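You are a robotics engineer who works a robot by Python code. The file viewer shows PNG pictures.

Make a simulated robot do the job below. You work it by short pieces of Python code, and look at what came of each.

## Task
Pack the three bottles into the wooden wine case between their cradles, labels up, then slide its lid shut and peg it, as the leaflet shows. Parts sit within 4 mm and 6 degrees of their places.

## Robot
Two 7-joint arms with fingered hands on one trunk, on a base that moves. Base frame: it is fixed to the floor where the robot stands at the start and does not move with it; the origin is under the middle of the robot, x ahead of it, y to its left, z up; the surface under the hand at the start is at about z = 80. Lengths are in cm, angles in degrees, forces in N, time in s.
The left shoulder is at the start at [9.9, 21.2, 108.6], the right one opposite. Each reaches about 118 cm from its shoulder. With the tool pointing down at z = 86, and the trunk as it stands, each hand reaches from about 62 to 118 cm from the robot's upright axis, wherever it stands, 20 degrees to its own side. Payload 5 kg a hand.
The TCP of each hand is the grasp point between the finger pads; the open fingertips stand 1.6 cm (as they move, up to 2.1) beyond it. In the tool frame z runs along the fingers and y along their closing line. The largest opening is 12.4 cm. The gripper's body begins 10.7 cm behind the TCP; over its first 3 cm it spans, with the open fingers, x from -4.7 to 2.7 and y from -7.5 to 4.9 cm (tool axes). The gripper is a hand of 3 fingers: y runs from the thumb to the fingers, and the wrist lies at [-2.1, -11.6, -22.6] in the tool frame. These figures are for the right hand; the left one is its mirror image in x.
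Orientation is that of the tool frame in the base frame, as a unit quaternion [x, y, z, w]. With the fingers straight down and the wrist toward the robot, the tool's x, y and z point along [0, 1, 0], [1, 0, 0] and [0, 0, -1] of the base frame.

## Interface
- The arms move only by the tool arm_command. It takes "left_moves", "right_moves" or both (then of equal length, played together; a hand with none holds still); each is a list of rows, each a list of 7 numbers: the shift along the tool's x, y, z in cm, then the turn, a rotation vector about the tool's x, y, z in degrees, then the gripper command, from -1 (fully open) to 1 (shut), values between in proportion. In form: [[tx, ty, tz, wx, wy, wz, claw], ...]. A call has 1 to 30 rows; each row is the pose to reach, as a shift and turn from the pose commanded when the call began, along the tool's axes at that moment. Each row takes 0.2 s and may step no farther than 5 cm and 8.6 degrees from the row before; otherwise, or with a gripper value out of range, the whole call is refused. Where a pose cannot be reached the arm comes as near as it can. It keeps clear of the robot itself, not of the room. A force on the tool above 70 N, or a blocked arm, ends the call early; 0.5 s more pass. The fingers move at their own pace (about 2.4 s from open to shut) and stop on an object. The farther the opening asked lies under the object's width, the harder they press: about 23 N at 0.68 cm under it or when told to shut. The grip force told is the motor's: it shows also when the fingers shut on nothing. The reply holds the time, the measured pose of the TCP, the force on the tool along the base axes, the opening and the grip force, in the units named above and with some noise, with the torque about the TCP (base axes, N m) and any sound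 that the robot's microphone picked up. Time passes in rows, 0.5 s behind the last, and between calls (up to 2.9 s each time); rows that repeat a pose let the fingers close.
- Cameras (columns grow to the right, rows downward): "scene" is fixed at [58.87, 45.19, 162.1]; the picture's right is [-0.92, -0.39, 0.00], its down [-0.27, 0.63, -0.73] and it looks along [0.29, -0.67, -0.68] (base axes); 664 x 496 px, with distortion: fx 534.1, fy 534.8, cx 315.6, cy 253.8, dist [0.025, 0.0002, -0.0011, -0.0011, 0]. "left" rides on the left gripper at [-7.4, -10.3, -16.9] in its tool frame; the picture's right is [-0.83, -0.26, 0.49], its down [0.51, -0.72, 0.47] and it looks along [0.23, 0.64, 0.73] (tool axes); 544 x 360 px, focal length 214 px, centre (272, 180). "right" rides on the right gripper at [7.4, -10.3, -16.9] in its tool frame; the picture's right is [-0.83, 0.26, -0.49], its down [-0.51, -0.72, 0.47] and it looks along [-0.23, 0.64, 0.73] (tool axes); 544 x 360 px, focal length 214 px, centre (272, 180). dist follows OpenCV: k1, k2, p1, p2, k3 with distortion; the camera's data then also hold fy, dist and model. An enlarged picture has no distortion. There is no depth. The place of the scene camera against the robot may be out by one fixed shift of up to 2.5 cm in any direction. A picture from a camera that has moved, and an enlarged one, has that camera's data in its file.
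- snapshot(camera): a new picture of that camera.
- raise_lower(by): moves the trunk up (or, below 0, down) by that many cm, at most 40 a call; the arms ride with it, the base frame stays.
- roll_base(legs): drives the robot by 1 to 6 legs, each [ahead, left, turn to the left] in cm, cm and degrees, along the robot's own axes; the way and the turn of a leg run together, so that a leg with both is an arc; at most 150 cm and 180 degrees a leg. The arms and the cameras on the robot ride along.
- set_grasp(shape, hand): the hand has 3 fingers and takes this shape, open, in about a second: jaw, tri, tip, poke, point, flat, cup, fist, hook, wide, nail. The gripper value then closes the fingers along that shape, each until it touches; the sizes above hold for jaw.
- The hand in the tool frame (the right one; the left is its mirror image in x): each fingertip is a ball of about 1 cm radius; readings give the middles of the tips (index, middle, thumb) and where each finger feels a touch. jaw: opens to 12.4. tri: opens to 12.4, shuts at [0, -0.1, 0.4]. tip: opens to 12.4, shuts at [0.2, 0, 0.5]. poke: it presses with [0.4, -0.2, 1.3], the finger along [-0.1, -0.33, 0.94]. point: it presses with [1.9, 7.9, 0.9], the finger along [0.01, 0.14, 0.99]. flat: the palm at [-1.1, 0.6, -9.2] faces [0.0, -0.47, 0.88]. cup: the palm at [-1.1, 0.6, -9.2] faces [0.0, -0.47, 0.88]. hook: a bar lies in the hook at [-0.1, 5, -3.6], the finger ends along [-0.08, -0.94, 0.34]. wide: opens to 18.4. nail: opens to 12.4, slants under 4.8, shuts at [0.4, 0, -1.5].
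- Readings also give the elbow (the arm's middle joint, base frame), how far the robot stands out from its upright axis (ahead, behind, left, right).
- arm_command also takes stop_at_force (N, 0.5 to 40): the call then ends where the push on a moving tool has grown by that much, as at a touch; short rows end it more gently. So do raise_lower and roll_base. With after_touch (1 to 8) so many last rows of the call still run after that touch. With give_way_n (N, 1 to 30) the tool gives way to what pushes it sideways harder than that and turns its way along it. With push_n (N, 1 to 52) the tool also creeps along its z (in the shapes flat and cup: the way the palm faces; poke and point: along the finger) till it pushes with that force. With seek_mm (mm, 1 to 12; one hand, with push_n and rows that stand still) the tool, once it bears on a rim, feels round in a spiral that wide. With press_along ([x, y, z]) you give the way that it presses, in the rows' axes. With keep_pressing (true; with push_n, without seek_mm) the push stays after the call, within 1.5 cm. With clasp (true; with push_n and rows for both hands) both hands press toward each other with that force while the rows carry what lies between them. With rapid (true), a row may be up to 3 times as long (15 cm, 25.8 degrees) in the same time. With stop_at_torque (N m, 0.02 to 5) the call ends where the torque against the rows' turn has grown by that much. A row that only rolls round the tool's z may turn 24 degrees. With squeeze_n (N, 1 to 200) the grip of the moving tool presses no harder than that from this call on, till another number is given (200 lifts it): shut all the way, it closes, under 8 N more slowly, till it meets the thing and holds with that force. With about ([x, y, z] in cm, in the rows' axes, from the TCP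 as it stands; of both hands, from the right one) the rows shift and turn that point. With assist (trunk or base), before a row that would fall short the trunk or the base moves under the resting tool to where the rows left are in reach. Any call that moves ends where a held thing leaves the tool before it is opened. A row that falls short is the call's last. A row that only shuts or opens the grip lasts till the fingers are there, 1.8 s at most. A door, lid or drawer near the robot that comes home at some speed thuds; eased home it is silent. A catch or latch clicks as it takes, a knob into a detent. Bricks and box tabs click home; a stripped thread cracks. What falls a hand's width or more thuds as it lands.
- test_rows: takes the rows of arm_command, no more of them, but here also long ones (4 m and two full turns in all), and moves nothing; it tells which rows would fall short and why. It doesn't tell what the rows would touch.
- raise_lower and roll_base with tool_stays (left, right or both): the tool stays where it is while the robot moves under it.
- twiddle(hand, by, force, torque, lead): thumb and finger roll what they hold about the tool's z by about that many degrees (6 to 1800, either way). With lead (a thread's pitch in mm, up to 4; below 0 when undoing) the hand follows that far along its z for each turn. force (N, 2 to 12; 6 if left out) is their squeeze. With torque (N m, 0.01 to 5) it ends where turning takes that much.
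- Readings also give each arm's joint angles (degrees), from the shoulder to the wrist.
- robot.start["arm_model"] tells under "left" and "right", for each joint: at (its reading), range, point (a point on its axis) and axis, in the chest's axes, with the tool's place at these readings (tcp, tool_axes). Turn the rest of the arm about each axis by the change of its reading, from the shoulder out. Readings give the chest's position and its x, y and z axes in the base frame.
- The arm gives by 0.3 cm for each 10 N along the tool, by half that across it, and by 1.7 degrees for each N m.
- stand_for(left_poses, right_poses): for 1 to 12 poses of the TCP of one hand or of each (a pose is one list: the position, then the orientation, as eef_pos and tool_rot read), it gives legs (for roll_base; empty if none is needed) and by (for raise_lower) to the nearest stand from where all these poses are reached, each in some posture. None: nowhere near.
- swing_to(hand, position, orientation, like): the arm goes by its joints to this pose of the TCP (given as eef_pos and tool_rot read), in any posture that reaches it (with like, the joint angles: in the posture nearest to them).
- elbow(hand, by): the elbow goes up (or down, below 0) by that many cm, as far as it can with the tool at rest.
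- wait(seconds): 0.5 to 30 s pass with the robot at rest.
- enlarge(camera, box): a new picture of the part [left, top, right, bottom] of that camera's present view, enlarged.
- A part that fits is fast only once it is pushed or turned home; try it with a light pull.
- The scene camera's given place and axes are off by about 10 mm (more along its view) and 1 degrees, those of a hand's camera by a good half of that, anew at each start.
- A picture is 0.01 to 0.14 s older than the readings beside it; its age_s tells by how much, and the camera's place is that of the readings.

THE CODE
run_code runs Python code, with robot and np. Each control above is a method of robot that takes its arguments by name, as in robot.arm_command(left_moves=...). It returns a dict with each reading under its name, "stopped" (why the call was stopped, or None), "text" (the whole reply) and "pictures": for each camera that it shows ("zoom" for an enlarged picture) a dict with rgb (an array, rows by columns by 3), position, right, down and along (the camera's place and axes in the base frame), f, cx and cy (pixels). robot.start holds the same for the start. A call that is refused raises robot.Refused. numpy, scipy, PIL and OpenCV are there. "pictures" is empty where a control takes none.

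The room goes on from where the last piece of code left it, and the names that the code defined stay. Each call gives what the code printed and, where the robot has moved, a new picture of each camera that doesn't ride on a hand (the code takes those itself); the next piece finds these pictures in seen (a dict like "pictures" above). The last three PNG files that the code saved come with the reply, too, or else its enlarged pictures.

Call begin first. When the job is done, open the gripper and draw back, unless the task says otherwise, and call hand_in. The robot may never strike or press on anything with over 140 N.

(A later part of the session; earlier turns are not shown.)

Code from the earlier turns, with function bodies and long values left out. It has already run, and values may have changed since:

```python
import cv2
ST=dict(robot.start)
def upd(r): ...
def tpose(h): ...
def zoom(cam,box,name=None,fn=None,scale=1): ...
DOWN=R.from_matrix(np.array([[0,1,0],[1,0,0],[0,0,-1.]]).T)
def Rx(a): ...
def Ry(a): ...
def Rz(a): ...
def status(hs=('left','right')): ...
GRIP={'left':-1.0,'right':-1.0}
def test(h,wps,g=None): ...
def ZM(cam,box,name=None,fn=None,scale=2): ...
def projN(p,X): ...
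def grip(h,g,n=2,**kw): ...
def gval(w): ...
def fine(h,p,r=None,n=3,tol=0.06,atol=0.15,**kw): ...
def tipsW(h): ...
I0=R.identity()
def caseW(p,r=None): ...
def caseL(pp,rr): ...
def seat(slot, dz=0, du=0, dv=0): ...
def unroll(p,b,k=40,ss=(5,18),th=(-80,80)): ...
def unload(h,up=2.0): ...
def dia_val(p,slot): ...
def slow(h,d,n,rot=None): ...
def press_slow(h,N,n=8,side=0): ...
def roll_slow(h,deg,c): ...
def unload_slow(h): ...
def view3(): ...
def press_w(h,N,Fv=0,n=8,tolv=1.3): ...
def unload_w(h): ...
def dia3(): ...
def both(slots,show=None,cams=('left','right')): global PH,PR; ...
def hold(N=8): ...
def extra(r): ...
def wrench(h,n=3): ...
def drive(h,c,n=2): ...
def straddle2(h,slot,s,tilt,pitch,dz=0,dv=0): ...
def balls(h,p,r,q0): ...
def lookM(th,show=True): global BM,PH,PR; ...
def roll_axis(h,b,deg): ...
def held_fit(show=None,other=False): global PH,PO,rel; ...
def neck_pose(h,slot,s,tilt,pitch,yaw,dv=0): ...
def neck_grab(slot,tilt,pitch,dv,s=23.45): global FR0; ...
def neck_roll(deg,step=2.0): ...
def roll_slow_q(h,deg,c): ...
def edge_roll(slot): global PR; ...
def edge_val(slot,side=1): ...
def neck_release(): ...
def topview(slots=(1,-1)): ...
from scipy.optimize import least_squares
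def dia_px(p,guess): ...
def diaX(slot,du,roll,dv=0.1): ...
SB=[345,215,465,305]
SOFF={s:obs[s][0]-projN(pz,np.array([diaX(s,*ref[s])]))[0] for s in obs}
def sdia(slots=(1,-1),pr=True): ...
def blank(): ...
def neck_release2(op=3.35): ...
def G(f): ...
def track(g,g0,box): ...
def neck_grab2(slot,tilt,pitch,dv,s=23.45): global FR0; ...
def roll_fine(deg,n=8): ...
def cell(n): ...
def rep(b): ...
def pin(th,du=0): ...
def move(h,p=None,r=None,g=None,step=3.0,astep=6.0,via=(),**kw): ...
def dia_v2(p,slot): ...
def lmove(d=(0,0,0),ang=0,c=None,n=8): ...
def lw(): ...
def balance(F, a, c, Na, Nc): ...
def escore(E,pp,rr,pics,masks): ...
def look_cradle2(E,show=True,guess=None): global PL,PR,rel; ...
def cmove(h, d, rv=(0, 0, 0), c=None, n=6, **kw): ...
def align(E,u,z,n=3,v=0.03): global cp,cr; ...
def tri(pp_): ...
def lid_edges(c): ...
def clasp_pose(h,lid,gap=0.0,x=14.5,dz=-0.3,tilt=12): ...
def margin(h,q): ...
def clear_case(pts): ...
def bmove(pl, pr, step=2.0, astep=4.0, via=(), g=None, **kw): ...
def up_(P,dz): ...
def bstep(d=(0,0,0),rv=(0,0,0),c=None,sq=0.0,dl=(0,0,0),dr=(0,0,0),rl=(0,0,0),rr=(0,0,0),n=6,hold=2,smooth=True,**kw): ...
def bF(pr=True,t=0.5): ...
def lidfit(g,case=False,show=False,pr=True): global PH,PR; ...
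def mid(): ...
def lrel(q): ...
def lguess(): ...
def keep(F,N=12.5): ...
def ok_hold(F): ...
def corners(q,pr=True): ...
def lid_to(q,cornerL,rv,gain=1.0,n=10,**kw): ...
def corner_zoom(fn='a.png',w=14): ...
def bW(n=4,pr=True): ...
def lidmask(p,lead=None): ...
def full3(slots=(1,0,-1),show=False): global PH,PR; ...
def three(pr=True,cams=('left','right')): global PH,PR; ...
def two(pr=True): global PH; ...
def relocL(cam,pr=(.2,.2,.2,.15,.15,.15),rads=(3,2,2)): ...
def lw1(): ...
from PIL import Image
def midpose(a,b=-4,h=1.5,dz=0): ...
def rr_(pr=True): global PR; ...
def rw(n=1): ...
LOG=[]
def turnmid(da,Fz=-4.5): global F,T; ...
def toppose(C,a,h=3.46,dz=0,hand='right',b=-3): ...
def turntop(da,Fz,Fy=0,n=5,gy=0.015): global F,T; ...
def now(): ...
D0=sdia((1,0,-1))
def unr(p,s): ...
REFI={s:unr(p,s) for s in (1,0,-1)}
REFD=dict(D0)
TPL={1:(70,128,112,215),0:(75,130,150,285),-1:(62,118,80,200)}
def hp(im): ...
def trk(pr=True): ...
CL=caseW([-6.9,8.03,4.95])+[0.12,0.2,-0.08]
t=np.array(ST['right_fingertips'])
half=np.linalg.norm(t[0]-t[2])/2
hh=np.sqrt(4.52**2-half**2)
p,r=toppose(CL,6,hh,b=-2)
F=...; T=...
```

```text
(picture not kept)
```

```python
def turn2(da,Fz,Fx=0,Fy=0,n=5,gy=0.008,gx=0.02,gz=0.03):
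    # da>0 leans the hand's top toward -V (roll reading goes down)
    global F,T
    p0,r0=tpose('right'); a=np.degrees(np.arcsin(r0.apply([0,0,1])[1])); c=p0+r0.apply([0,-0.05,0.4])-Rx(a).apply([0,0,hh])
    cmove('right',[np.clip((F[0]-Fx)*gx,-.1,.1),np.clip((F[1]-Fy)*gy,-.08,.08),np.clip((F[2]-Fz)*gz,-.25,.25)],(da,0,0),c=c,n=n); F,T=rw(1); o=trk(); LOG.append((F,T,o)); return o
for i in range(5):
    o=turn2(0,19,gy=0.015)
    if F[2]>16: break
for i in range(6):
    o=turn2(1.4,19,Fx=-2)
    if abs(T)>65 or ST['right_touch'][1] is not None or (1 in o and o[1][1]<0): break
blank()
```

```text
F [-0.7 -1.7  7.5] T about axis -4.4 p [73.08  4.23 89.21] rx 5.9 open 2.95 0.1 [[0.31, 2.01, 1.22], None, [-0.17, -1.78, 1.08]]
      L   9.9 u-0.17 (d 13.9) | M    --      (d --) | R    --      (d  2.0)
   F [ 0.4 -1.6 11. ] T about axis 2.6 p [72.98  4.34 89.2 ] rx 6.0 open 2.96 0.3 [[0.32, 2.15, 1.29], None, [-0.21, -1.87, 1.08]]
      L   9.7 u-0.17 (d --) | M    --      (d --) | R    --      (d  3.5)
   F [-1.2 -2.5 15.8] T about axis -7.8 p [73.06  4.13 89.04] rx 6.0 open 2.87 0.2 [[0.27, 2.31, 1.33], None, [-0.21, -1.91, 1.09]]
      L   9.5 u-0.17 (d 13.3) | M    --      (d --) | R    --      (d  4.0)
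   F [ 0.1 -2.2 18.1] T about axis -6.0 p [73.04  4.12 89.03] rx 6.0 open 2.87 1.1 [[0.28, 2.3, 1.35], None, [-0.19, -1.97, 1.1]]
      L   9.5 u-0.17 (d 13.1) | M    --      (d --) | R    --      (d  4.2)
   F [-1.5 -1.7 19. ] T about axis -16.2 p [73.11  4.07 89.02] rx 7.1 open 2.85 0.4 [[0.24, 2.29, 1.28], None, [-0.35, -1.87, 1.23]]
      L   8.7 u-0.17 (d --) | M    --      (d --) | R    --      (d  6.0)
   F [-0.9 -2.7 18.6] T about axis -21.6 p [73.07  3.82 89.05] rx 8.4 open 2.85 0.7 [[0.12, 2.24, 1.24], None, [-0.13, -1.9, 1.22]]
      L   7.9 u-0.17 (d --) | M    --      (d --) | R    --      (d  7.8)
   F [-1.3 -2.8 18.6] T about axis -24.5 p [72.98  3.81 89.11] rx 10.0 open 2.85 0.5 [[0.19, 2.08, 1.02], None, [-0.3, -1.84, 1.18]]
      L   6.8 u-0.16 (d --) | M    --      (d --) | R    --      (d  8.4)
   F [-2.6 -2.6 18.8] T about axis -36.7 p [73.12  3.61 89.07] rx 11.1 open 2.85 0.5 [[0.18, 2.22, 1.27], None, [-0.21, -1.92, 1.21]]
      L   6.0 u-0.15 (d  5.8) | M    --      (d --) | R    --      (d  8.9)
   F [-1.3 -2.  17.4] T about axis -36.4 p [73.01  3.53 88.97] rx 12.4 open 2.85 0.9 [[0.16, 2.25, 1.1], None, [0.05, -1.86, 1.28]]
      L   5.7 u-0.15 (d  5.5) | M    --      (d --) | R    --      (d --)
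   F [-1.6 -3.1 20.7] T about axis -38.7 p [73.12  3.49 88.93] rx 13.7 open 2.88 0.5 [[0.19, 2.3, 1.11], None, [0.02, -1.85, 1.17]]
      L   5.6 u-0.15 (d  5.4) | M    --      (d --) | R    --      (d --)
at 5147 s; pictures: scene, z.png
```

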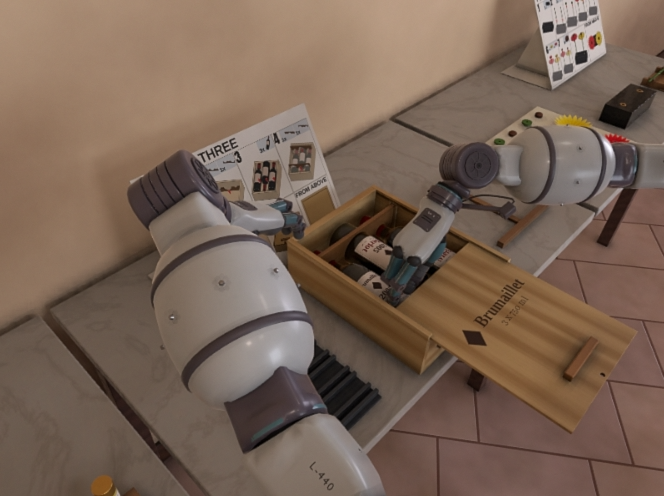

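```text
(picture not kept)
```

```python
def liftoff(da=-0.9,up=2.0):
    global F,T
    for i in range(6):
        o=turn2(da if abs(T)>6 else 0,-2,gy=0.015,gz=0.035)
        if F[2]<1.2: break
    for i in range(3):
        p0,r0=tpose('right'); 
        if i==0: z1=p0[2]+up
        res=move('right',[p0[0],p0[1],z1],r0,step=0.5)
        if not res['stopped']: break
liftoff()
CL=caseW([3.3,8.03,4.95])+[0.12,0.2,-0.08]; CM=CL
grip('right',gval(4.2),2); grip('right',gval(3.4),3)
t=np.array(ST['right_fingertips']); half=np.linalg.norm(t[0]-t[2])/2; hh=np.sqrt(4.52**2-half**2); print(half,hh)
p,r=toppose(CL,3,hh,b=-2)
p0,r0=tpose('right'); move('right',p+[0,-0.6,3.5],r,via=[(p0+[0.5,0,2],r0)],step=2,stop_at_force=3); trk(); move('right',p+[0,-0.1,1.6],r,step=0.7,stop_at_force=2); fine('right',p+[0,0,1.2],r); WR0=wrench('right'); rw(); trk()
for i in range(10):
    slow('right',[0,0,-0.18],4); F,T=rw()
    if np.linalg.norm(F)>2: break
trk(); z=zoom('scene',[325,205,465,325],fn='a.png',scale=1.3); blank()
```

```text
F [-0.7 -1.9 14.6] T about axis -22.8 p [73.12  3.56 88.95] rx 13.3 open 2.87 0.0 [[0.21, 2.18, 1.13], None, [-0.1, -1.69, 1.04]]
      L   5.8 u-0.15 (d  5.5) | M    --      (d --) | R    --      (d --)
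   F [-1.4 -1.7 11.6] T about axis -18.1 p [73.12  3.57 89.1 ] rx 12.7 open 2.86 0.5 [[0.15, 2.24, 1.1], None, [0.0, -1.69, 1.18]]
      L   5.9 u-0.15 (d  5.7) | M    --      (d --) | R    --      (d --)
   F [ 0.1 -0.6  6.5] T about axis -6.1 p [73.07  3.61 89.15] rx 11.6 open 2.81 0.2 [[0.21, 2.18, 1.11], None, [0.03, -1.65, 1.14]]
      L   5.8 u-0.16 (d  5.6) | M    --      (d --) | R    --      (d --)
   F [0.3 0.8 2.6] T about axis -4.8 p [73.02  3.7  89.2 ] rx 10.7 open 2.7 0.5 [[0.23, 2.05, 1.18], None, [-0.06, -1.67, 1.18]]
      L   5.9 u-0.16 (d  5.7) | M    --      (d --) | R    --      (d  8.2)
   F [0.1 0.7 1.1] T about axis -3.9 p [73.01  3.72 89.25] rx 10.6 open 2.73 0.9 [[0.22, 2.0, 1.16], None, [-0.02, -1.64, 1.22]]
      L   6.2 u-0.16 (d  6.0) | M    --      (d --) | R    --      (d  8.0)
  >> stopped in row 4 (right hand): the held thing left the tool; the commanded pose is now the measured one
STOPPED: stopped in row 4 (right hand): the held thing left the tool; the commanded pose is now the measured one
  off by [ 0.09 -0.11 -1.66] 0.0
right opening 4.15 grip 0.1 tips [[0.14, 3.1, 0.48], [-1.19, -0.48, -5.73], [-0.08, -3.2, 0.37]] 
right opening 3.61 grip 0.0 tips [[0.12, 2.58, 0.49], [-1.33, -0.59, -5.65], [-0.01, -2.8, 0.33]] 
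2.691974182639945 3.6309330756707694
      L   9.2 u-0.16 (d  9.2) | M  -6.9 u 0.31 (d -6.8) | R  -8.6 u 0.09 (d -8.6)
   F [-0.  -0.1 -0.2] T about axis 5.5 p [83.32  4.51 89.78] rx 3.0 open 3.42 0.1 [[0.28, 4.56, -1.08], None, None]
      L   9.5 u-0.16 (d  9.5) | M  -6.9 u 0.31 (d -6.8) | R  -8.7 u 0.09 (d -8.7)
   F [ 0.1 -1.4  1.7] T about axis 23.2 p [83.39  4.43 89.86] rx 3.3 open 3.37 0.1 [[0.22, 4.52, -1.14], None, None]
      L   9.5 u-0.16 (d  9.5) | M  -6.9 u 0.31 (d -6.8) | R  -8.7 u 0.09 (d -8.6)
at 5175 s; pictures: scene, a.png, z.png
```

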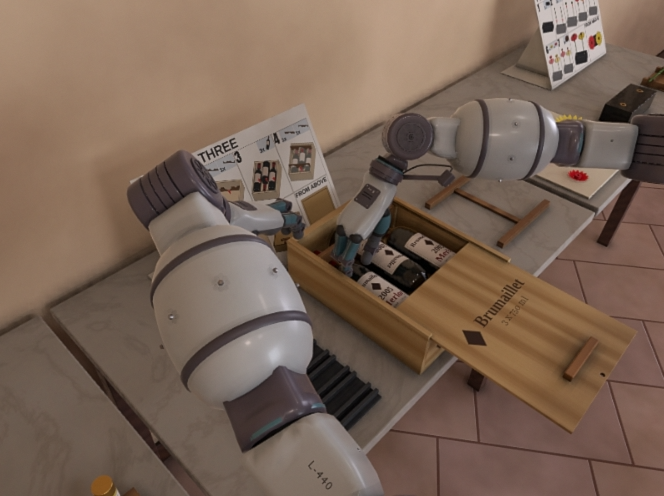

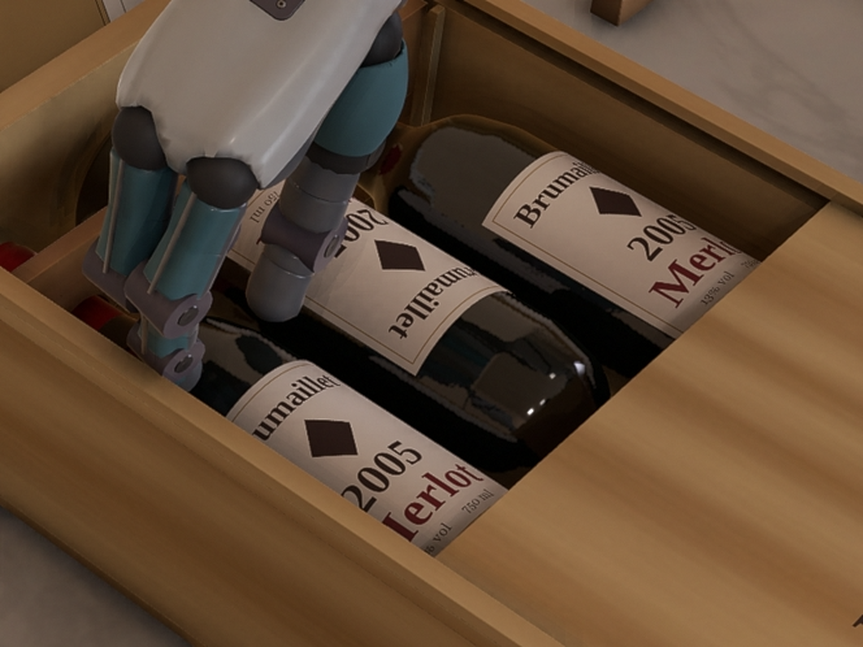

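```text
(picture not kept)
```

```python
cmove('right',[0,-0.15,0.3],n=3)
p,r=toppose(CL,7.5,hh,b=-2); move('right',p+[0,0,1.1],r,step=0.3,astep=2); fine('right',p+[0,0,0.9],r); WR0=wrench('right'); rw()
for i in range(10):
    slow('right',[0,0,-0.18],4); F,T=rw()
    if np.linalg.norm(F)>2: break
tc=ST['right_touch']
if all(t is None or abs(t[1])<3.2 for t in tc):
    for i in range(6):
        o=turn2(0,22,gy=0.012)
        if F[2]>19: break
blank()
```

```text
F [-0.  -0.   0.1] T about axis 2.6 p [83.18  4.35 89.48] rx 7.5 open 3.74 0.1 None
   F [-0.5 -0.2 -0.3] T about axis 1.7 p [83.23  4.33 89.41] rx 7.5 open 3.74 0.1 None
   F [-0.2 -0.  -0.1] T about axis -0.7 p [83.07  4.35 89.27] rx 7.5 open 3.74 0.0 None
   F [ 0.2 -0.8  1.1] T about axis -0.1 p [83.1   4.39 88.98] rx 7.4 open 3.7 0.1 [None, None, [0.09, -2.32, 1.22]]
   F [ 0.5 -0.7  1.5] T about axis -2.6 p [83.23  4.15 89.04] rx 7.4 open 3.82 0.0 [None, None, [0.07, -2.29, 1.02]]
   F [-0.2 -2.7  4.5] T about axis 3.5 p [83.12  4.19 88.98] rx 7.4 open 3.38 3.1 [[0.45, 2.56, 1.48], None, [0.03, -2.18, 1.06]]
   F [ 0.3 -3.   8.7] T about axis 7.9 p [83.24  4.27 88.93] rx 7.4 open 3.57 5.1 [[0.5, 2.87, 1.51], None, [-0.05, -2.21, 0.96]]
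      L   9.8 u-0.17 (d  9.8) | M  -7.1 u 0.31 (d -7.0) | R  -9.0 u 0.09 (d -8.8)
   F [-0.7 -2.2 10.9] T about axis 4.6 p [83.23  4.25 88.91] rx 7.6 open 3.65 5.4 [[0.29, 2.81, 1.5], None, [-0.04, -2.17, 1.01]]
      L   9.8 u-0.16 (d  9.8) | M  -7.2 u 0.31 (d -7.0) | R  -9.0 u 0.09 (d -8.8)
   F [-1.9 -3.  15.7] T about axis 8.0 p [83.24  4.25 88.89] rx 7.6 open 3.7 5.3 [[0.31, 2.75, 1.53], None, [-0.01, -2.18, 0.94]]
      L   9.9 u-0.15 (d  9.9) | M  -7.1 u 0.31 (d -7.0) | R  -8.9 u 0.09 (d -8.8)
   F [-0.5 -3.  16.9] T about axis 12.5 p [83.22  4.21 88.88] rx 7.8 open 3.73 4.5 [[0.36, 2.91, 1.45], None, [-0.04, -2.07, 1.05]]
      L   9.9 u-0.16 (d  9.9) | M  -7.2 u 0.31 (d -7.0) | R  -9.0 u 0.09 (d -8.8)
   F [ 0.1 -2.4 18.2] T about axis 15.4 p [83.22  4.19 88.87] rx 8.0 open 3.74 5.2 [[0.42, 2.91, 1.58], None, [-0.04, -2.12, 1.04]]
      L  10.0 u-0.16 (d 10.0) | M  -7.3 u 0.31 (d -7.1) | R  -9.0 u 0.09 (d -8.8)
   F [-0.2 -4.3 21.5] T about axis 18.5 p [83.24  4.1  88.81] rx 8.0 open 3.77 5.3 [[0.38, 2.91, 1.48], None, [-0.11, -2.07, 0.85]]
      L  10.4 u-0.16 (d 10.3) | M  -7.5 u 0.31 (d -7.2) | R  -8.9 u 0.09 (d -8.7)
at 5204 s; pictures: scene, z.png
```

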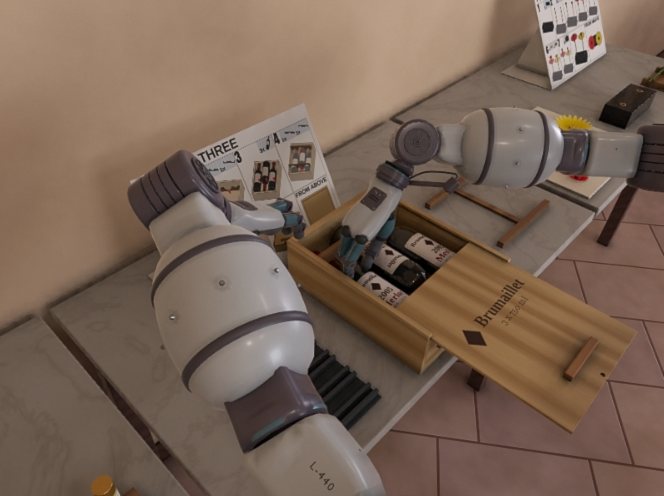

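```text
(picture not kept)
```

```python
for i in range(8):
    o=turn2(1.3,22,Fx=-3,Fy=2,gy=0.012)
    tc=ST['right_touch']
    if abs(T)>70 or any(t is not None and abs(t[1])>3.4 for t in tc) or (1 in o and o[1][1]<-0.5): break
blank()
```

```text
F [-3.1 -0.5 19. ] T about axis 12.2 p [83.1   4.22 88.58] rx 9.3 open 3.81 4.4 [[0.27, 3.03, 1.49], None, [0.01, -2.04, 0.66]]
      L  10.2 u-0.15 (d 10.2) | M  -7.6 u 0.31 (d -7.4) | R  -8.9 u 0.09 (d -8.8)
   F [-2.9 -0.3 19.4] T about axis -6.1 p [83.25  3.84 88.54] rx 10.7 open 3.84 4.5 [[0.24, 3.06, 1.37], None, [0.0, -1.9, 0.68]]
      L   9.7 u-0.15 (d  9.6) | M  -7.6 u 0.32 (d -7.4) | R  -8.9 u 0.09 (d -8.8)
   F [-3.7 -0.5 20.6] T about axis -7.3 p [83.24  3.73 88.48] rx 11.8 open 3.88 4.5 [[0.3, 2.96, 1.43], None, [-0.04, -1.76, 0.58]]
      L   9.6 u-0.14 (d  9.5) | M  -7.6 u 0.32 (d -7.4) | R  -8.9 u 0.09 (d -8.8)
   F [-0.3  0.9 16.9] T about axis 28.8 p [83.18  3.73 88.43] rx 13.9 open 3.79 4.8 [[0.45, 3.4, 1.6], None, [0.06, -1.84, 0.65]]
      L  11.1 u-0.14 (d 11.0) | M  -7.8 u 0.31 (d -7.5) | R  -9.0 u 0.09 (d -8.7)
   F [-3.6  0.7 18.9] T about axis 24.8 p [83.26  3.65 88.18] rx 15.2 open 3.85 5.3 [[0.4, 3.49, 1.66], None, [0.04, -1.72, 0.65]]
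      L  11.1 u-0.12 (d 11.0) | M  -7.8 u 0.32 (d -7.5) | R  -8.9 u 0.10 (d -8.7)
at 5214 s; pictures: scene, z.png
```

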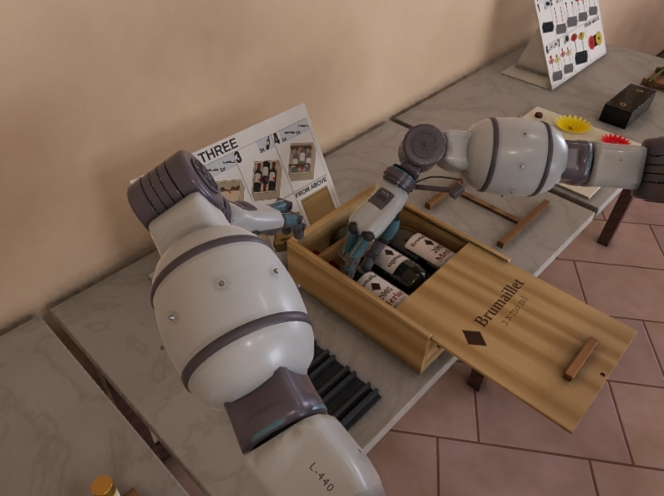

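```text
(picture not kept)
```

```python
print(ST['right_fingertips']); W=tipsW('right'); print([(caseL(w,I0)[0]+[-0.12,-0.2,0.08]).round(2) for w in W]); p0,r0=tpose('right')
print([None if t is None else (caseL(p0+r0.apply(t),I0)[0]+[-0.12,-0.2,0.08]).round(2) for t in ST['right_touch']])
z=zoom('right',[200,120,400,260],fn='a.png',scale=2); z=zoom('scene',[325,215,415,305],fn='b.png',scale=1.6); blank()
```

```text
[[0.06, 3.21, 0.48], [-1.18, -0.42, -6.27], [-0.03, -2.19, 0.22]]
[array([ 3.33, 10.2 ,  8.74]), array([ 4.27,  4.91, 14.34]), array([3.39, 4.92, 7.58])]
[array([ 3.04, 10.78,  7.66]), None, array([3.34, 5.49, 7.28])]
at 5214 s; pictures: a.png, b.png, z.png
```

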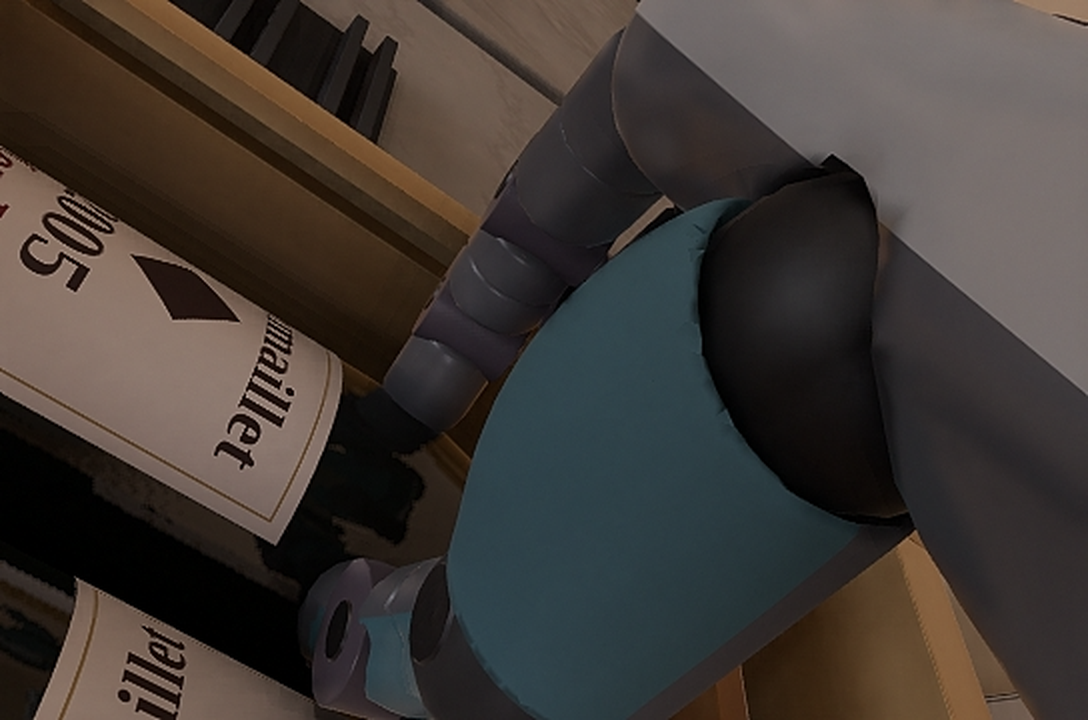

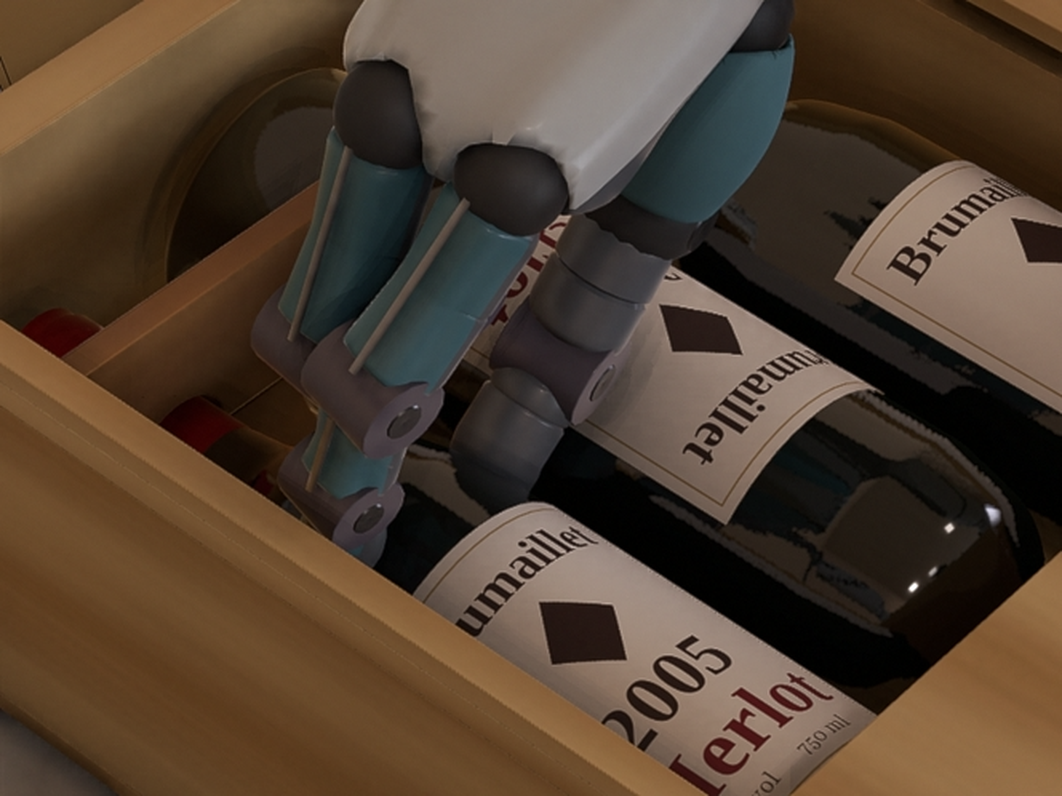

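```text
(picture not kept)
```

```python
T=0; liftoff(da=0,up=2.0); trk()
grip('right',gval(2.2),3)
CL=caseW([1.2,8.03,4.95])+[0.12,0.2,-0.08]; CM=CL
t=np.array(ST['right_fingertips']); half=np.linalg.norm(t[0]-t[2])/2; hh=np.sqrt(4.58**2-half**2); print(half,hh)
p,r=toppose(CL,3,hh,b=-2)
move('right',p+[0,-0.1,1.6],r,step=0.7,astep=3,stop_at_force=2); fine('right',p+[0,0,0.8],r); WR0=wrench('right'); rw(); trk()
for i in range(10):
    slow('right',[0,0,-0.18],4); F,T=rw()
    if np.linalg.norm(F)>2: break
def tipa():
    out=[]
    for w in tipsW('right')[[0,2]]: d=w-CM; out.append('r %.2f al %.0f'%(np.hypot(d[1],d[2]),np.degrees(np.arctan2(d[1],d[2]))))
    print('      index',out[0],'| thumb',out[1])
tipa(); blank()
```

```text
F [-1.   1.4 14.6] T about axis 23.4 p [83.24  3.63 88.19] rx 15.0 open 3.84 5.0 [[0.4, 3.58, 1.56], None, [-0.01, -1.73, 0.61]]
      L  11.0 u-0.13 (d 11.0) | M  -7.8 u 0.32 (d -7.5) | R  -9.0 u 0.09 (d -8.8)
   F [-2.   1.8 11.3] T about axis 12.8 p [83.25  3.64 88.21] rx 14.8 open 3.78 5.4 [[0.45, 3.35, 1.59], None, [0.0, -1.83, 0.6]]
      L  11.0 u-0.13 (d 10.9) | M  -7.9 u 0.32 (d -7.6) | R  -9.0 u 0.09 (d -8.8)
   F [-0.9  2.   8. ] T about axis 7.7 p [83.23  3.69 88.28] rx 14.5 open 3.78 4.9 [[0.42, 3.41, 1.59], None, [0.0, -1.85, 0.58]]
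      L  10.8 u-0.13 (d 10.8) | M  -7.9 u 0.32 (d -7.6) | R  -9.0 u 0.09 (d -8.8)
   F [0.1 2.3 4.1] T about axis 5.7 p [83.21  3.68 88.4 ] rx 14.5 open 3.68 5.2 [[0.45, 3.25, 1.55], None, [-0.04, -1.77, 0.64]]
      L  10.4 u-0.14 (d 10.4) | M  -8.0 u 0.31 (d -7.7) | R  -9.0 u 0.09 (d -8.8)
   F [-0.6  1.7  3.3] T about axis 8.1 p [83.21  3.63 88.44] rx 14.4 open 3.59 4.3 [[0.36, 3.2, 1.55], None, [0.0, -1.78, 0.72]]
      L  10.3 u-0.14 (d 10.2) | M  -8.0 u 0.32 (d -7.7) | R  -9.0 u 0.09 (d -8.8)
   F [0.3 0.7 2.8] T about axis 7.5 p [83.22  3.84 88.62] rx 14.2 open 3.35 0.9 [[0.32, 2.91, 1.53], None, None]
      L  10.7 u-0.14 (d 10.7) | M  -8.0 u 0.31 (d -7.7) | R  -9.0 u 0.09 (d -8.8)
  >> stopped in row 5 (right hand): the held thing left the tool; the commanded pose is now the measured one
STOPPED: stopped in row 5 (right hand): the held thing left the tool; the commanded pose is now the measured one
  off by [-0.1  -0.09 -1.3 ] 0.3
      L   9.8 u-0.14 (d  9.7) | M  -8.1 u 0.32 (d -7.8) | R  -9.0 u 0.10 (d -8.8)
right opening 2.45 grip 0.0 tips [[0.24, 1.99, 0.45], [-1.33, -0.38, -5.53], [0.02, -2.22, 0.32]] 
2.1088741071955908 4.065593437617687
   F [ 0.  -0.2 -0.3] T about axis -0.5 p [81.17  4.48 89.88] rx 2.9 open 2.44 0.1 None
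      L   9.8 u-0.14 (d  9.8) | M  -8.1 u 0.32 (d -8.2) | R  -9.0 u 0.10 (d -8.8)
   F [-0.2 -0.3  0.2] T about axis 0.4 p [81.05  4.66 89.61] rx 2.9 open 2.44 0.0 None
   F [ 0.2 -0.1 -0.1] T about axis 0.1 p [81.05  4.61 89.5 ] rx 2.9 open 2.44 0.0 None
   F [-0.3  0.3  1.4] T about axis 5.2 p [81.16  4.67 89.38] rx 3.1 open 2.47 0.5 [[0.5, 2.24, 1.64], None, [0.47, -2.56, 1.63]]
   F [-0.4  1.   5.8] T about axis 5.0 p [81.15  4.63 89.51] rx 3.2 open 2.03 0.2 [[0.6, 2.03, 1.59], None, [0.51, -2.43, 1.63]]
      index r 4.68 al 24 | thumb r 4.84 al -25
at 5244 s; pictures: scene, z.png
```

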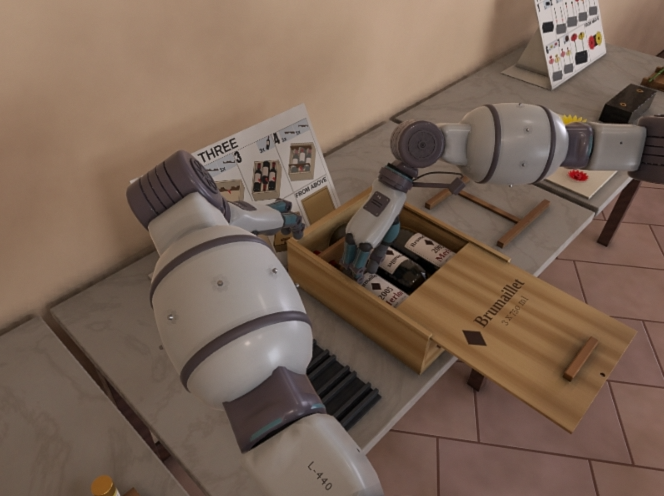

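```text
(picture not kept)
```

```python
cmove('right',[0,-0.1,0.6],n=3); cmove('right',[0,-0.1,0.3],n=2)
grip('right',gval(3.05),3)
t=np.array(ST['right_fingertips']); half=np.linalg.norm(t[0]-t[2])/2; hh=np.sqrt(4.58**2-half**2); print(half,hh)
p,r=toppose(CL,5,hh,b=-2)
fine('right',p+[0,0,0.5],r); WR0=wrench('right'); rw()
for i in range(10):
    slow('right',[0,0,-0.18],4); F,T=rw()
    if np.linalg.norm(F)>2: break
tipa()
if all(t is None or abs(t[1])<3.2 for t in ST['right_touch']):
    for i in range(6):
        o=turn2(0.4,32,Fy=-0.1*F[2],gy=0.012,gz=0.04)
        if F[2]>25: break
    tipa()
blank()
```

```text
right opening 2.71 grip 0.1 tips [[0.08, 2.49, 0.49], [-1.22, -0.53, -5.61], [0.01, -2.56, 0.4]] 
2.5256434823624656 3.8206707526297
   F [0.3 0.7 0.1] T about axis -1.6 p [81.1   4.32 89.56] rx 5.0 open 2.71 0.0 None
   F [ 0.2  0.4 -0.1] T about axis -0.5 p [81.16  4.4  89.53] rx 5.0 open 2.71 0.1 None
   F [0.  0.4 0.3] T about axis -2.2 p [81.09  4.5  89.16] rx 5.0 open 2.71 0.0 None
   F [0.5 0.9 2. ] T about axis 4.5 p [81.12  4.54 89.27] rx 5.2 open 2.83 3.9 [[0.5, 2.28, 1.67], None, [-0.29, -2.22, 1.43]]
      index r 4.66 al 26 | thumb r 4.68 al -31
   F [-0.4  1.7  6.6] T about axis 2.6 p [81.07  4.49 89.14] rx 5.4 open 3.06 2.1 [[0.52, 2.5, 1.65], None, [0.05, -2.27, 1.21]]
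      L   9.7 u-0.14 (d  9.6) | M  -8.5 u 0.32 (d-10.1) | R  -9.1 u 0.09 (d -8.9)
   F [-0.1  1.7  8.3] T about axis -6.4 p [81.13  4.39 89.15] rx 5.9 open 3.33 4.9 [[0.43, 2.56, 1.57], None, [0.01, -2.32, 1.12]]
      L   9.4 u-0.15 (d  9.3) | M  -8.6 u 0.31 (d --) | R  -9.1 u 0.09 (d -8.9)
   F [ 0.6  1.5 12.3] T about axis 2.8 p [81.1   4.36 89.12] rx 6.1 open 3.41 5.1 [[0.24, 2.55, 1.52], None, [0.03, -2.33, 1.13]]
      L   9.4 u-0.15 (d  9.3) | M  -8.6 u 0.31 (d --) | R  -9.1 u 0.09 (d -8.9)
   F [-0.8 -0.4 15.7] T about axis -0.9 p [81.02  4.34 88.92] rx 6.6 open 3.41 4.7 [[0.4, 2.63, 1.44], None, [-0.01, -2.35, 1.0]]
      L   9.5 u-0.14 (d  9.4) | M  -8.8 u 0.32 (d --) | R  -9.1 u 0.09 (d -8.9)
   F [-0.7  0.  19.3] T about axis -2.4 p [80.91  4.4  88.96] rx 7.1 open 3.42 4.9 [[0.35, 2.67, 1.53], None, [0.02, -2.22, 0.98]]
      L   9.4 u-0.14 (d  9.3) | M  -9.0 u 0.32 (d --) | R  -9.1 u 0.09 (d -8.9)
   F [-0.6 -1.  22.1] T about axis -3.8 p [80.9   4.42 88.95] rx 7.2 open 3.43 4.9 [[0.2, 2.61, 1.49], None, [-0.02, -2.28, 1.07]]
      L   9.6 u-0.14 (d  9.5) | M  -9.1 u 0.32 (d --) | R  -9.1 u 0.09 (d -8.9)
      index r 4.54 al 30 | thumb r 4.55 al -37
at 5269 s; pictures: scene, z.png
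```

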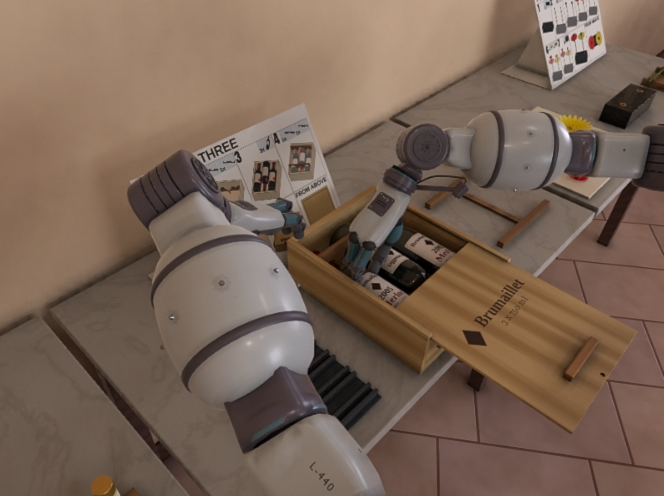

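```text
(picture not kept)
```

```python
for i in range(8):
    o=turn2(1.2,27,Fx=-2.5,Fy=-3.5,gy=0.015); tipa()
    tc=ST['right_touch']
    if abs(T)>75 or any(t is not None and abs(t[1])>3.5 for t in tc) or (1 in o and o[1][1]<0): break
blank()
```

```text
F [-0.7 -0.6 23.6] T about axis 7.6 p [81.09  4.46 88.75] rx 8.8 open 3.46 4.8 [[0.19, 2.62, 1.6], None, [-0.3, -2.35, 1.05]]
      L  10.4 u-0.13 (d 10.4) | M  -9.3 u 0.32 (d --) | R  -9.1 u 0.09 (d -8.9)
      index r 4.45 al 31 | thumb r 4.31 al -38
   F [-0.9 -1.4 25.2] T about axis -0.7 p [81.1   4.35 88.82] rx 10.0 open 3.53 4.9 [[0.2, 2.67, 1.4], None, [-0.26, -2.35, 1.01]]
      L   9.8 u-0.13 (d  9.7) | M  -9.4 u 0.32 (d --) | R  -9.1 u 0.09 (d -8.8)
      index r 4.60 al 30 | thumb r 4.38 al -39
   F [-1.1 -1.4 26.6] T about axis -12.7 p [81.14  4.28 88.74] rx 11.0 open 3.53 5.5 [[0.2, 2.63, 1.35], None, [-0.39, -2.45, 0.94]]
      L   9.0 u-0.13 (d  8.9) | M  -9.5 u 0.32 (d --) | R  -9.0 u 0.10 (d -8.8)
      index r 4.54 al 29 | thumb r 4.39 al -39
   F [-3.5 -3.5 27.3] T about axis -28.6 p [81.15  4.1  88.64] rx 11.8 open 3.41 5.1 [[0.32, 2.46, 1.36], None, [-0.28, -2.32, 0.91]]
      L   7.9 u-0.12 (d  7.8) | M  -9.5 u 0.32 (d --) | R  -9.0 u 0.10 (d -8.7)
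      index r 4.40 al 28 | thumb r 4.32 al -42
   F [-1.9 -2.5 26.8] T about axis -31.7 p [81.02  3.9  88.63] rx 13.1 open 3.37 5.2 [[0.35, 2.6, 1.41], None, [-0.29, -2.19, 0.92]]
      L   6.9 u-0.12 (d  6.8) | M  -9.5 u 0.32 (d-46.2) | R  -9.0 u 0.10 (d -8.8)
      index r 4.46 al 26 | thumb r 4.40 al -45
   F [-1.8 -3.9 25. ] T about axis -40.9 p [81.11  3.9  88.71] rx 14.3 open 3.37 4.6 [[0.23, 2.42, 1.29], None, [-0.28, -2.19, 0.92]]
      L   6.1 u-0.11 (d  5.9) | M  -9.5 u 0.32 (d-46.2) | R  -9.0 u 0.10 (d -8.7)
      index r 4.58 al 26 | thumb r 4.35 al -44
   F [-3.2 -5.4 28.8] T about axis -46.7 p [81.17  3.75 88.72] rx 15.3 open 3.37 4.8 [[0.37, 2.52, 1.26], None, [-0.3, -2.13, 0.89]]
      L   5.9 u-0.10 (d  5.7) | M  -9.4 u 0.33 (d-46.2) | R  -8.9 u 0.10 (d -8.6)
      index r 4.57 al 23 | thumb r 4.43 al -45
   F [-1.4 -3.6 26.8] T about axis -44.5 p [81.13  3.58 88.51] rx 16.7 open 3.37 4.9 [[0.27, 2.55, 1.27], None, [-0.27, -1.96, 0.78]]
      L   5.3 u-0.10 (d  5.1) | M  -9.5 u 0.32 (d-46.2) | R  -9.0 u 0.10 (d -8.7)
      index r 4.36 al 22 | thumb r 4.34 al -47
at 5285 s; pictures: scene, z.png
```

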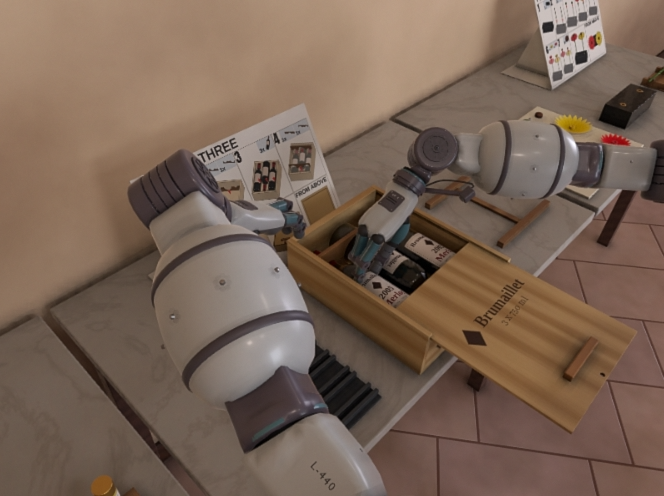

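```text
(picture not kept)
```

```python
for i in range(5):
    o=turn2(1.2,33,Fx=-2,Fy=-5.5,gy=0.015,gz=0.025); tipa()
    tc=ST['right_touch']
    if abs(T)>85 or any(t is not None and abs(t[1])>3.5 for t in tc) or (1 in o and o[1][1]<0): break
blank()
```

```text
F [-4.4 -4.4 28.3] T about axis -38.7 p [81.2   3.58 88.55] rx 17.8 open 3.39 4.7 [[0.19, 2.51, 1.19], None, [-0.21, -1.88, 0.7]]
      L   5.1 u-0.08 (d  4.9) | M  -9.5 u 0.33 (d -8.4) | R  -8.9 u 0.10 (d -8.6)
      index r 4.44 al 22 | thumb r 4.33 al -47
   F [-2.9 -6.7 30.6] T about axis -49.1 p [81.06  3.45 88.47] rx 19.0 open 3.45 5.2 [[0.13, 2.45, 1.16], None, [-0.22, -1.86, 0.72]]
      L   5.0 u-0.09 (d  4.8) | M  -9.5 u 0.33 (d --) | R  -8.9 u 0.10 (d -8.6)
      index r 4.49 al 21 | thumb r 4.29 al -49
   F [-1.1 -4.5 29.2] T about axis -30.7 p [81.04  3.2  88.43] rx 20.5 open 3.48 5.2 [[0.14, 2.54, 1.02], None, [-0.12, -1.71, 0.51]]
      L   4.4 u-0.09 (d  4.2) | M  -9.5 u 0.33 (d --) | R  -8.9 u 0.10 (d -8.6)
      index r 4.40 al 21 | thumb r 4.41 al -52
   F [-2.  -3.  30.4] T about axis -64.9 p [81.12  3.25 88.26] rx 21.2 open 3.49 5.0 [[0.09, 2.58, 1.05], None, [-0.11, -2.35, 0.16]]
      L   6.4 u-0.08 (d  6.2) | M  -9.4 u 0.33 (d --) | R  -8.9 u 0.10 (d -8.6)
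      index r 4.30 al 22 | thumb r 4.25 al -55
   F [-2.5 -3.5 31.2] T about axis -98.4 p [81.12  3.22 88.26] rx 22.0 open 3.4 5.2 [[0.13, 2.62, 1.0], None, [-0.06, -2.32, 0.17]]
      L   6.9 u-0.07 (d  6.8) | M  -8.7 u 0.33 (d --) | R  -8.9 u 0.10 (d -8.6)
      index r 4.46 al 22 | thumb r 4.20 al -54
at 5294 s; pictures: scene, z.png
```

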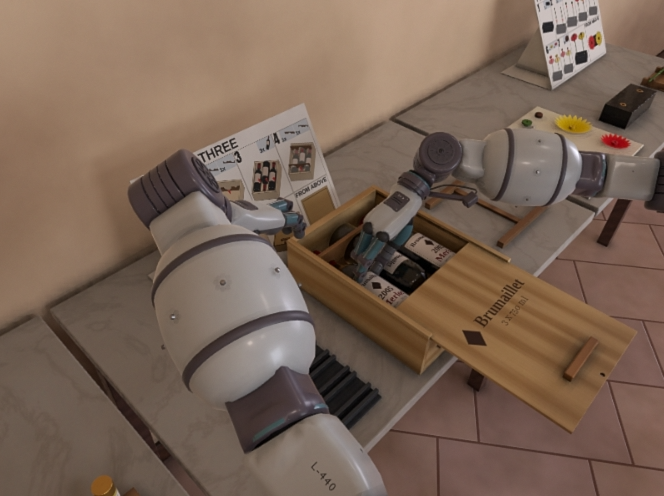

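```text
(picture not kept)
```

```python
T=0
for i in range(7):
    o=turn2(-0.5,-8,gy=0.02,gz=0.03)
    if F[2]<1.5: break
T=0; liftoff(da=0,up=2.5)
p0,r0=tpose('right'); move('right',[83,-8,97],Rz(90)*DOWN,via=[(p0+[0,0,3],r0)],step=2,stop_at_force=4); trk()
upd(robot.set_grasp(shape='jaw',hand='right')); GRIP['right']=-1; grip('right',-1,3,squeeze_n=200); blank()
```

```text
F [-0.4 -0.9 27.6] T about axis -84.5 p [81.17  3.24 88.21] rx 22.1 open 3.32 4.6 [[0.1, 2.65, 1.04], None, [-0.16, -2.43, 0.22]]
      L   6.7 u-0.08 (d  6.6) | M  -9.1 u 0.33 (d --) | R  -8.9 u 0.10 (d -8.6)
   F [-1.7 -1.5 21.7] T about axis -50.0 p [81.2   3.3  88.23] rx 21.6 open 3.4 4.6 [[0.13, 2.59, 0.98], None, [-0.13, -2.27, 0.2]]
      L   6.8 u-0.07 (d  6.7) | M  -9.3 u 0.33 (d --) | R  -8.9 u 0.10 (d -8.6)
   F [ 0.3  0.  18.1] T about axis -34.9 p [81.13  3.31 88.28] rx 21.4 open 3.36 5.0 [[0.1, 2.53, 1.09], None, [-0.17, -2.5, 0.33]]
      L   6.6 u-0.08 (d  6.5) | M  -9.4 u 0.33 (d --) | R  -9.0 u 0.10 (d -8.6)
   F [ 0.2 -1.6 15.1] T about axis -24.6 p [81.06  3.39 88.42] rx 21.3 open 3.36 5.1 [[0.08, 2.39, 1.03], None, [-0.13, -2.14, 0.55]]
      L   6.3 u-0.08 (d  6.2) | M  -9.4 u 0.33 (d-46.2) | R  -8.9 u 0.10 (d -8.6)
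   F [ 1.1 -0.3 11.8] T about axis -1.8 p [81.06  3.41 88.46] rx 20.8 open 3.24 5.2 [[0.06, 2.43, 1.11], None, [-0.13, -1.9, 0.68]]
      L   6.7 u-0.08 (d  6.6) | M  -9.4 u 0.33 (d --) | R  -9.0 u 0.10 (d -8.6)
   F [1.2 0.5 9.2] T about axis -1.2 p [81.12  3.42 88.37] rx 20.2 open 3.25 5.7 [[0.12, 2.39, 1.08], None, [-0.12, -1.94, 0.78]]
      L   7.0 u-0.09 (d  6.9) | M  -9.4 u 0.33 (d --) | R  -9.0 u 0.10 (d -8.7)
   F [1.3 0.4 6.1] T about axis -0.8 p [81.09  3.59 88.53] rx 19.8 open 3.2 4.7 [[0.09, 2.33, 1.05], None, [-0.07, -1.9, 0.58]]
      L   7.5 u-0.09 (d  7.4) | M  -9.4 u 0.33 (d --) | R  -9.0 u 0.10 (d -8.7)
   F [1.1 1.  2.8] T about axis -4.7 p [81.17  3.59 88.65] rx 19.6 open 3.07 4.7 [[0.2, 2.23, 1.16], None, [-0.02, -1.92, 0.78]]
      L   7.3 u-0.09 (d  7.2) | M  -9.4 u 0.33 (d --) | R  -9.0 u 0.10 (d -8.7)
   F [-0.3  0.6  1.5] T about axis -0.3 p [81.15  3.48 88.7 ] rx 19.6 open 3.32 5.1 [[0.19, 1.99, 1.11], None, [0.03, -1.88, 0.83]]
      L   7.7 u-0.08 (d  7.6) | M  -9.5 u 0.33 (d --) | R  -9.0 u 0.10 (d -8.7)
   F [-0.2 -0.   0.9] T about axis -0.2 p [81.24  3.62 88.84] rx 19.6 open 3.2 5.4 [[0.18, 1.83, 1.14], None, [0.05, -1.85, 0.94]]
      L   7.7 u-0.08 (d  7.6) | M  -9.5 u 0.33 (d --) | R  -9.0 u 0.10 (d -8.7)
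  >> stopped in row 5 (right hand): the held thing left the tool; the commanded pose is now the measured one
STOPPED: stopped in row 5 (right hand): the held thing left the tool; the commanded pose is now the measured one
  off by [-0.05 -0.15 -1.67] 0.0
      L   7.6 u-0.08 (d  7.6) | M  -9.5 u 0.33 (d -9.2) | R  -9.0 u 0.10 (d -8.7)
right opening 11.89 grip 0.1 tips [[0.9, 7.04, 0.38], [-1.48, 7.08, 0.5], [0.03, -7.15, 0.15]]
at 5327 s; pictures: scene, z.png
```

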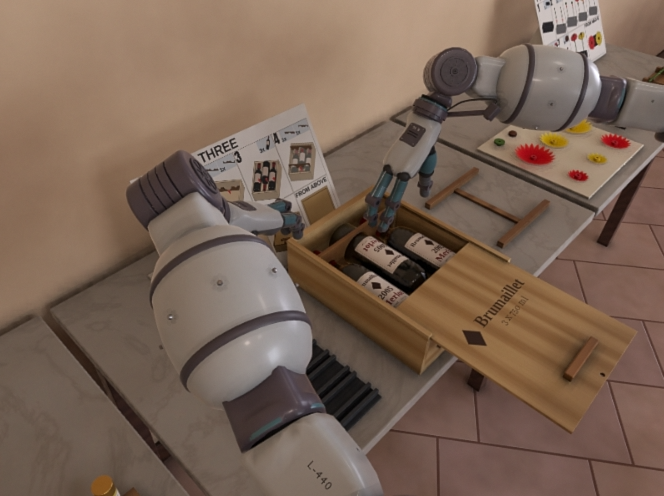

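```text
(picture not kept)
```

```python
CR=caseW([2.2,-7.92,4.95])+[0.12,0.2,-0.08]; CM=CR
def thumbpose(C,al,a,b=-2,R0=4.55,hand='right',k=2):
    r=Rx(a)*Ry(b)*Rz(90 if hand=='right' else -90)*DOWN; t=np.array(ST[hand+'_fingertips'])[k]
    return C+R0*np.array([0,np.sin(np.radians(al)),np.cos(np.radians(al))])-r.apply(t),r
p,r=thumbpose(CR,-42,6); print([caseL(p+r.apply(t),I0)[0].round(2) for t in ST['right_fingertips']])
move('right',p+[0,0.6,4],r,step=1.5,stop_at_force=3); fine('right',p+[0,0.2,2.5],r); WR0=wrench('right')
res=move('right',p+[0,0,0.6],r,step=0.4,stop_at_force=1.5); rw()
if not res['stopped']:
    for i in range(8):
        slow('right',[0,0,-0.15],4); F,T=rw()
        if np.linalg.norm(F)>1.5: break
tipa(); trk(); z=zoom('scene',[345,195,485,315],fn='a.png',scale=1.3); blank()
```

```text
[array([1.5 , 3.38, 9.48]), array([3.88, 3.41, 9.44]), array([  2.31, -10.76,   8.25])]
   F [-0.2  0.   0.4] T about axis 1.6 p [82.08 -7.17 89.59] rx 6.0 open 11.9 0.1 None
   F [-0.1  0.4 -0.1] T about axis -0.2 p [82.25 -7.2  89.25] rx 6.0 open 11.9 0.1 None
   F [-0.3  0.3  0.1] T about axis -0.2 p [82.3  -7.2  89.15] rx 6.0 open 11.9 0.0 None
   F [0.1 0.1 0.3] T about axis 4.2 p [82.15 -7.25 89.05] rx 6.0 open 11.9 0.1 None
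   F [ 0.1 -0.6  0.8] T about axis -7.2 p [82.29 -7.23 88.8 ] rx 5.8 open 11.46 0.0 [None, None, [0.11, -6.72, 0.95]]
   F [ 0.1 -3.3  3.8] T about axis -1.2 p [82.27 -7.24 88.79] rx 5.5 open 11.51 0.1 [None, None, [0.16, -6.52, 1.02]]
      index r 11.86 al 69 | thumb r 4.28 al -43
      L   8.0 u-0.08 (d  7.9) | M  -9.6 u 0.33 (d  5.8) | R  -8.6 u 0.10 (d -8.3)
at 5348 s; pictures: scene, a.png, z.png
```

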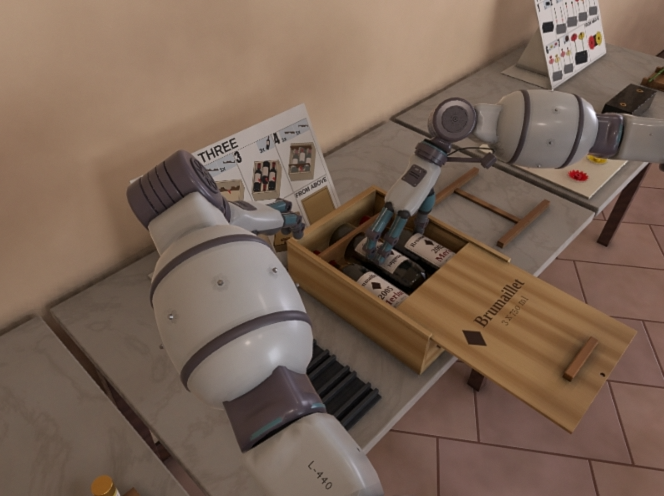

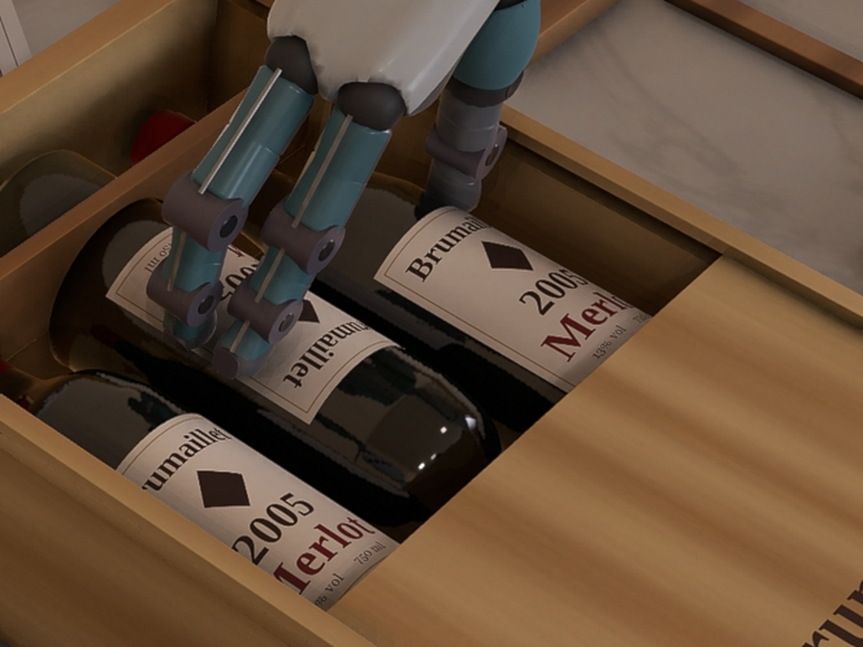

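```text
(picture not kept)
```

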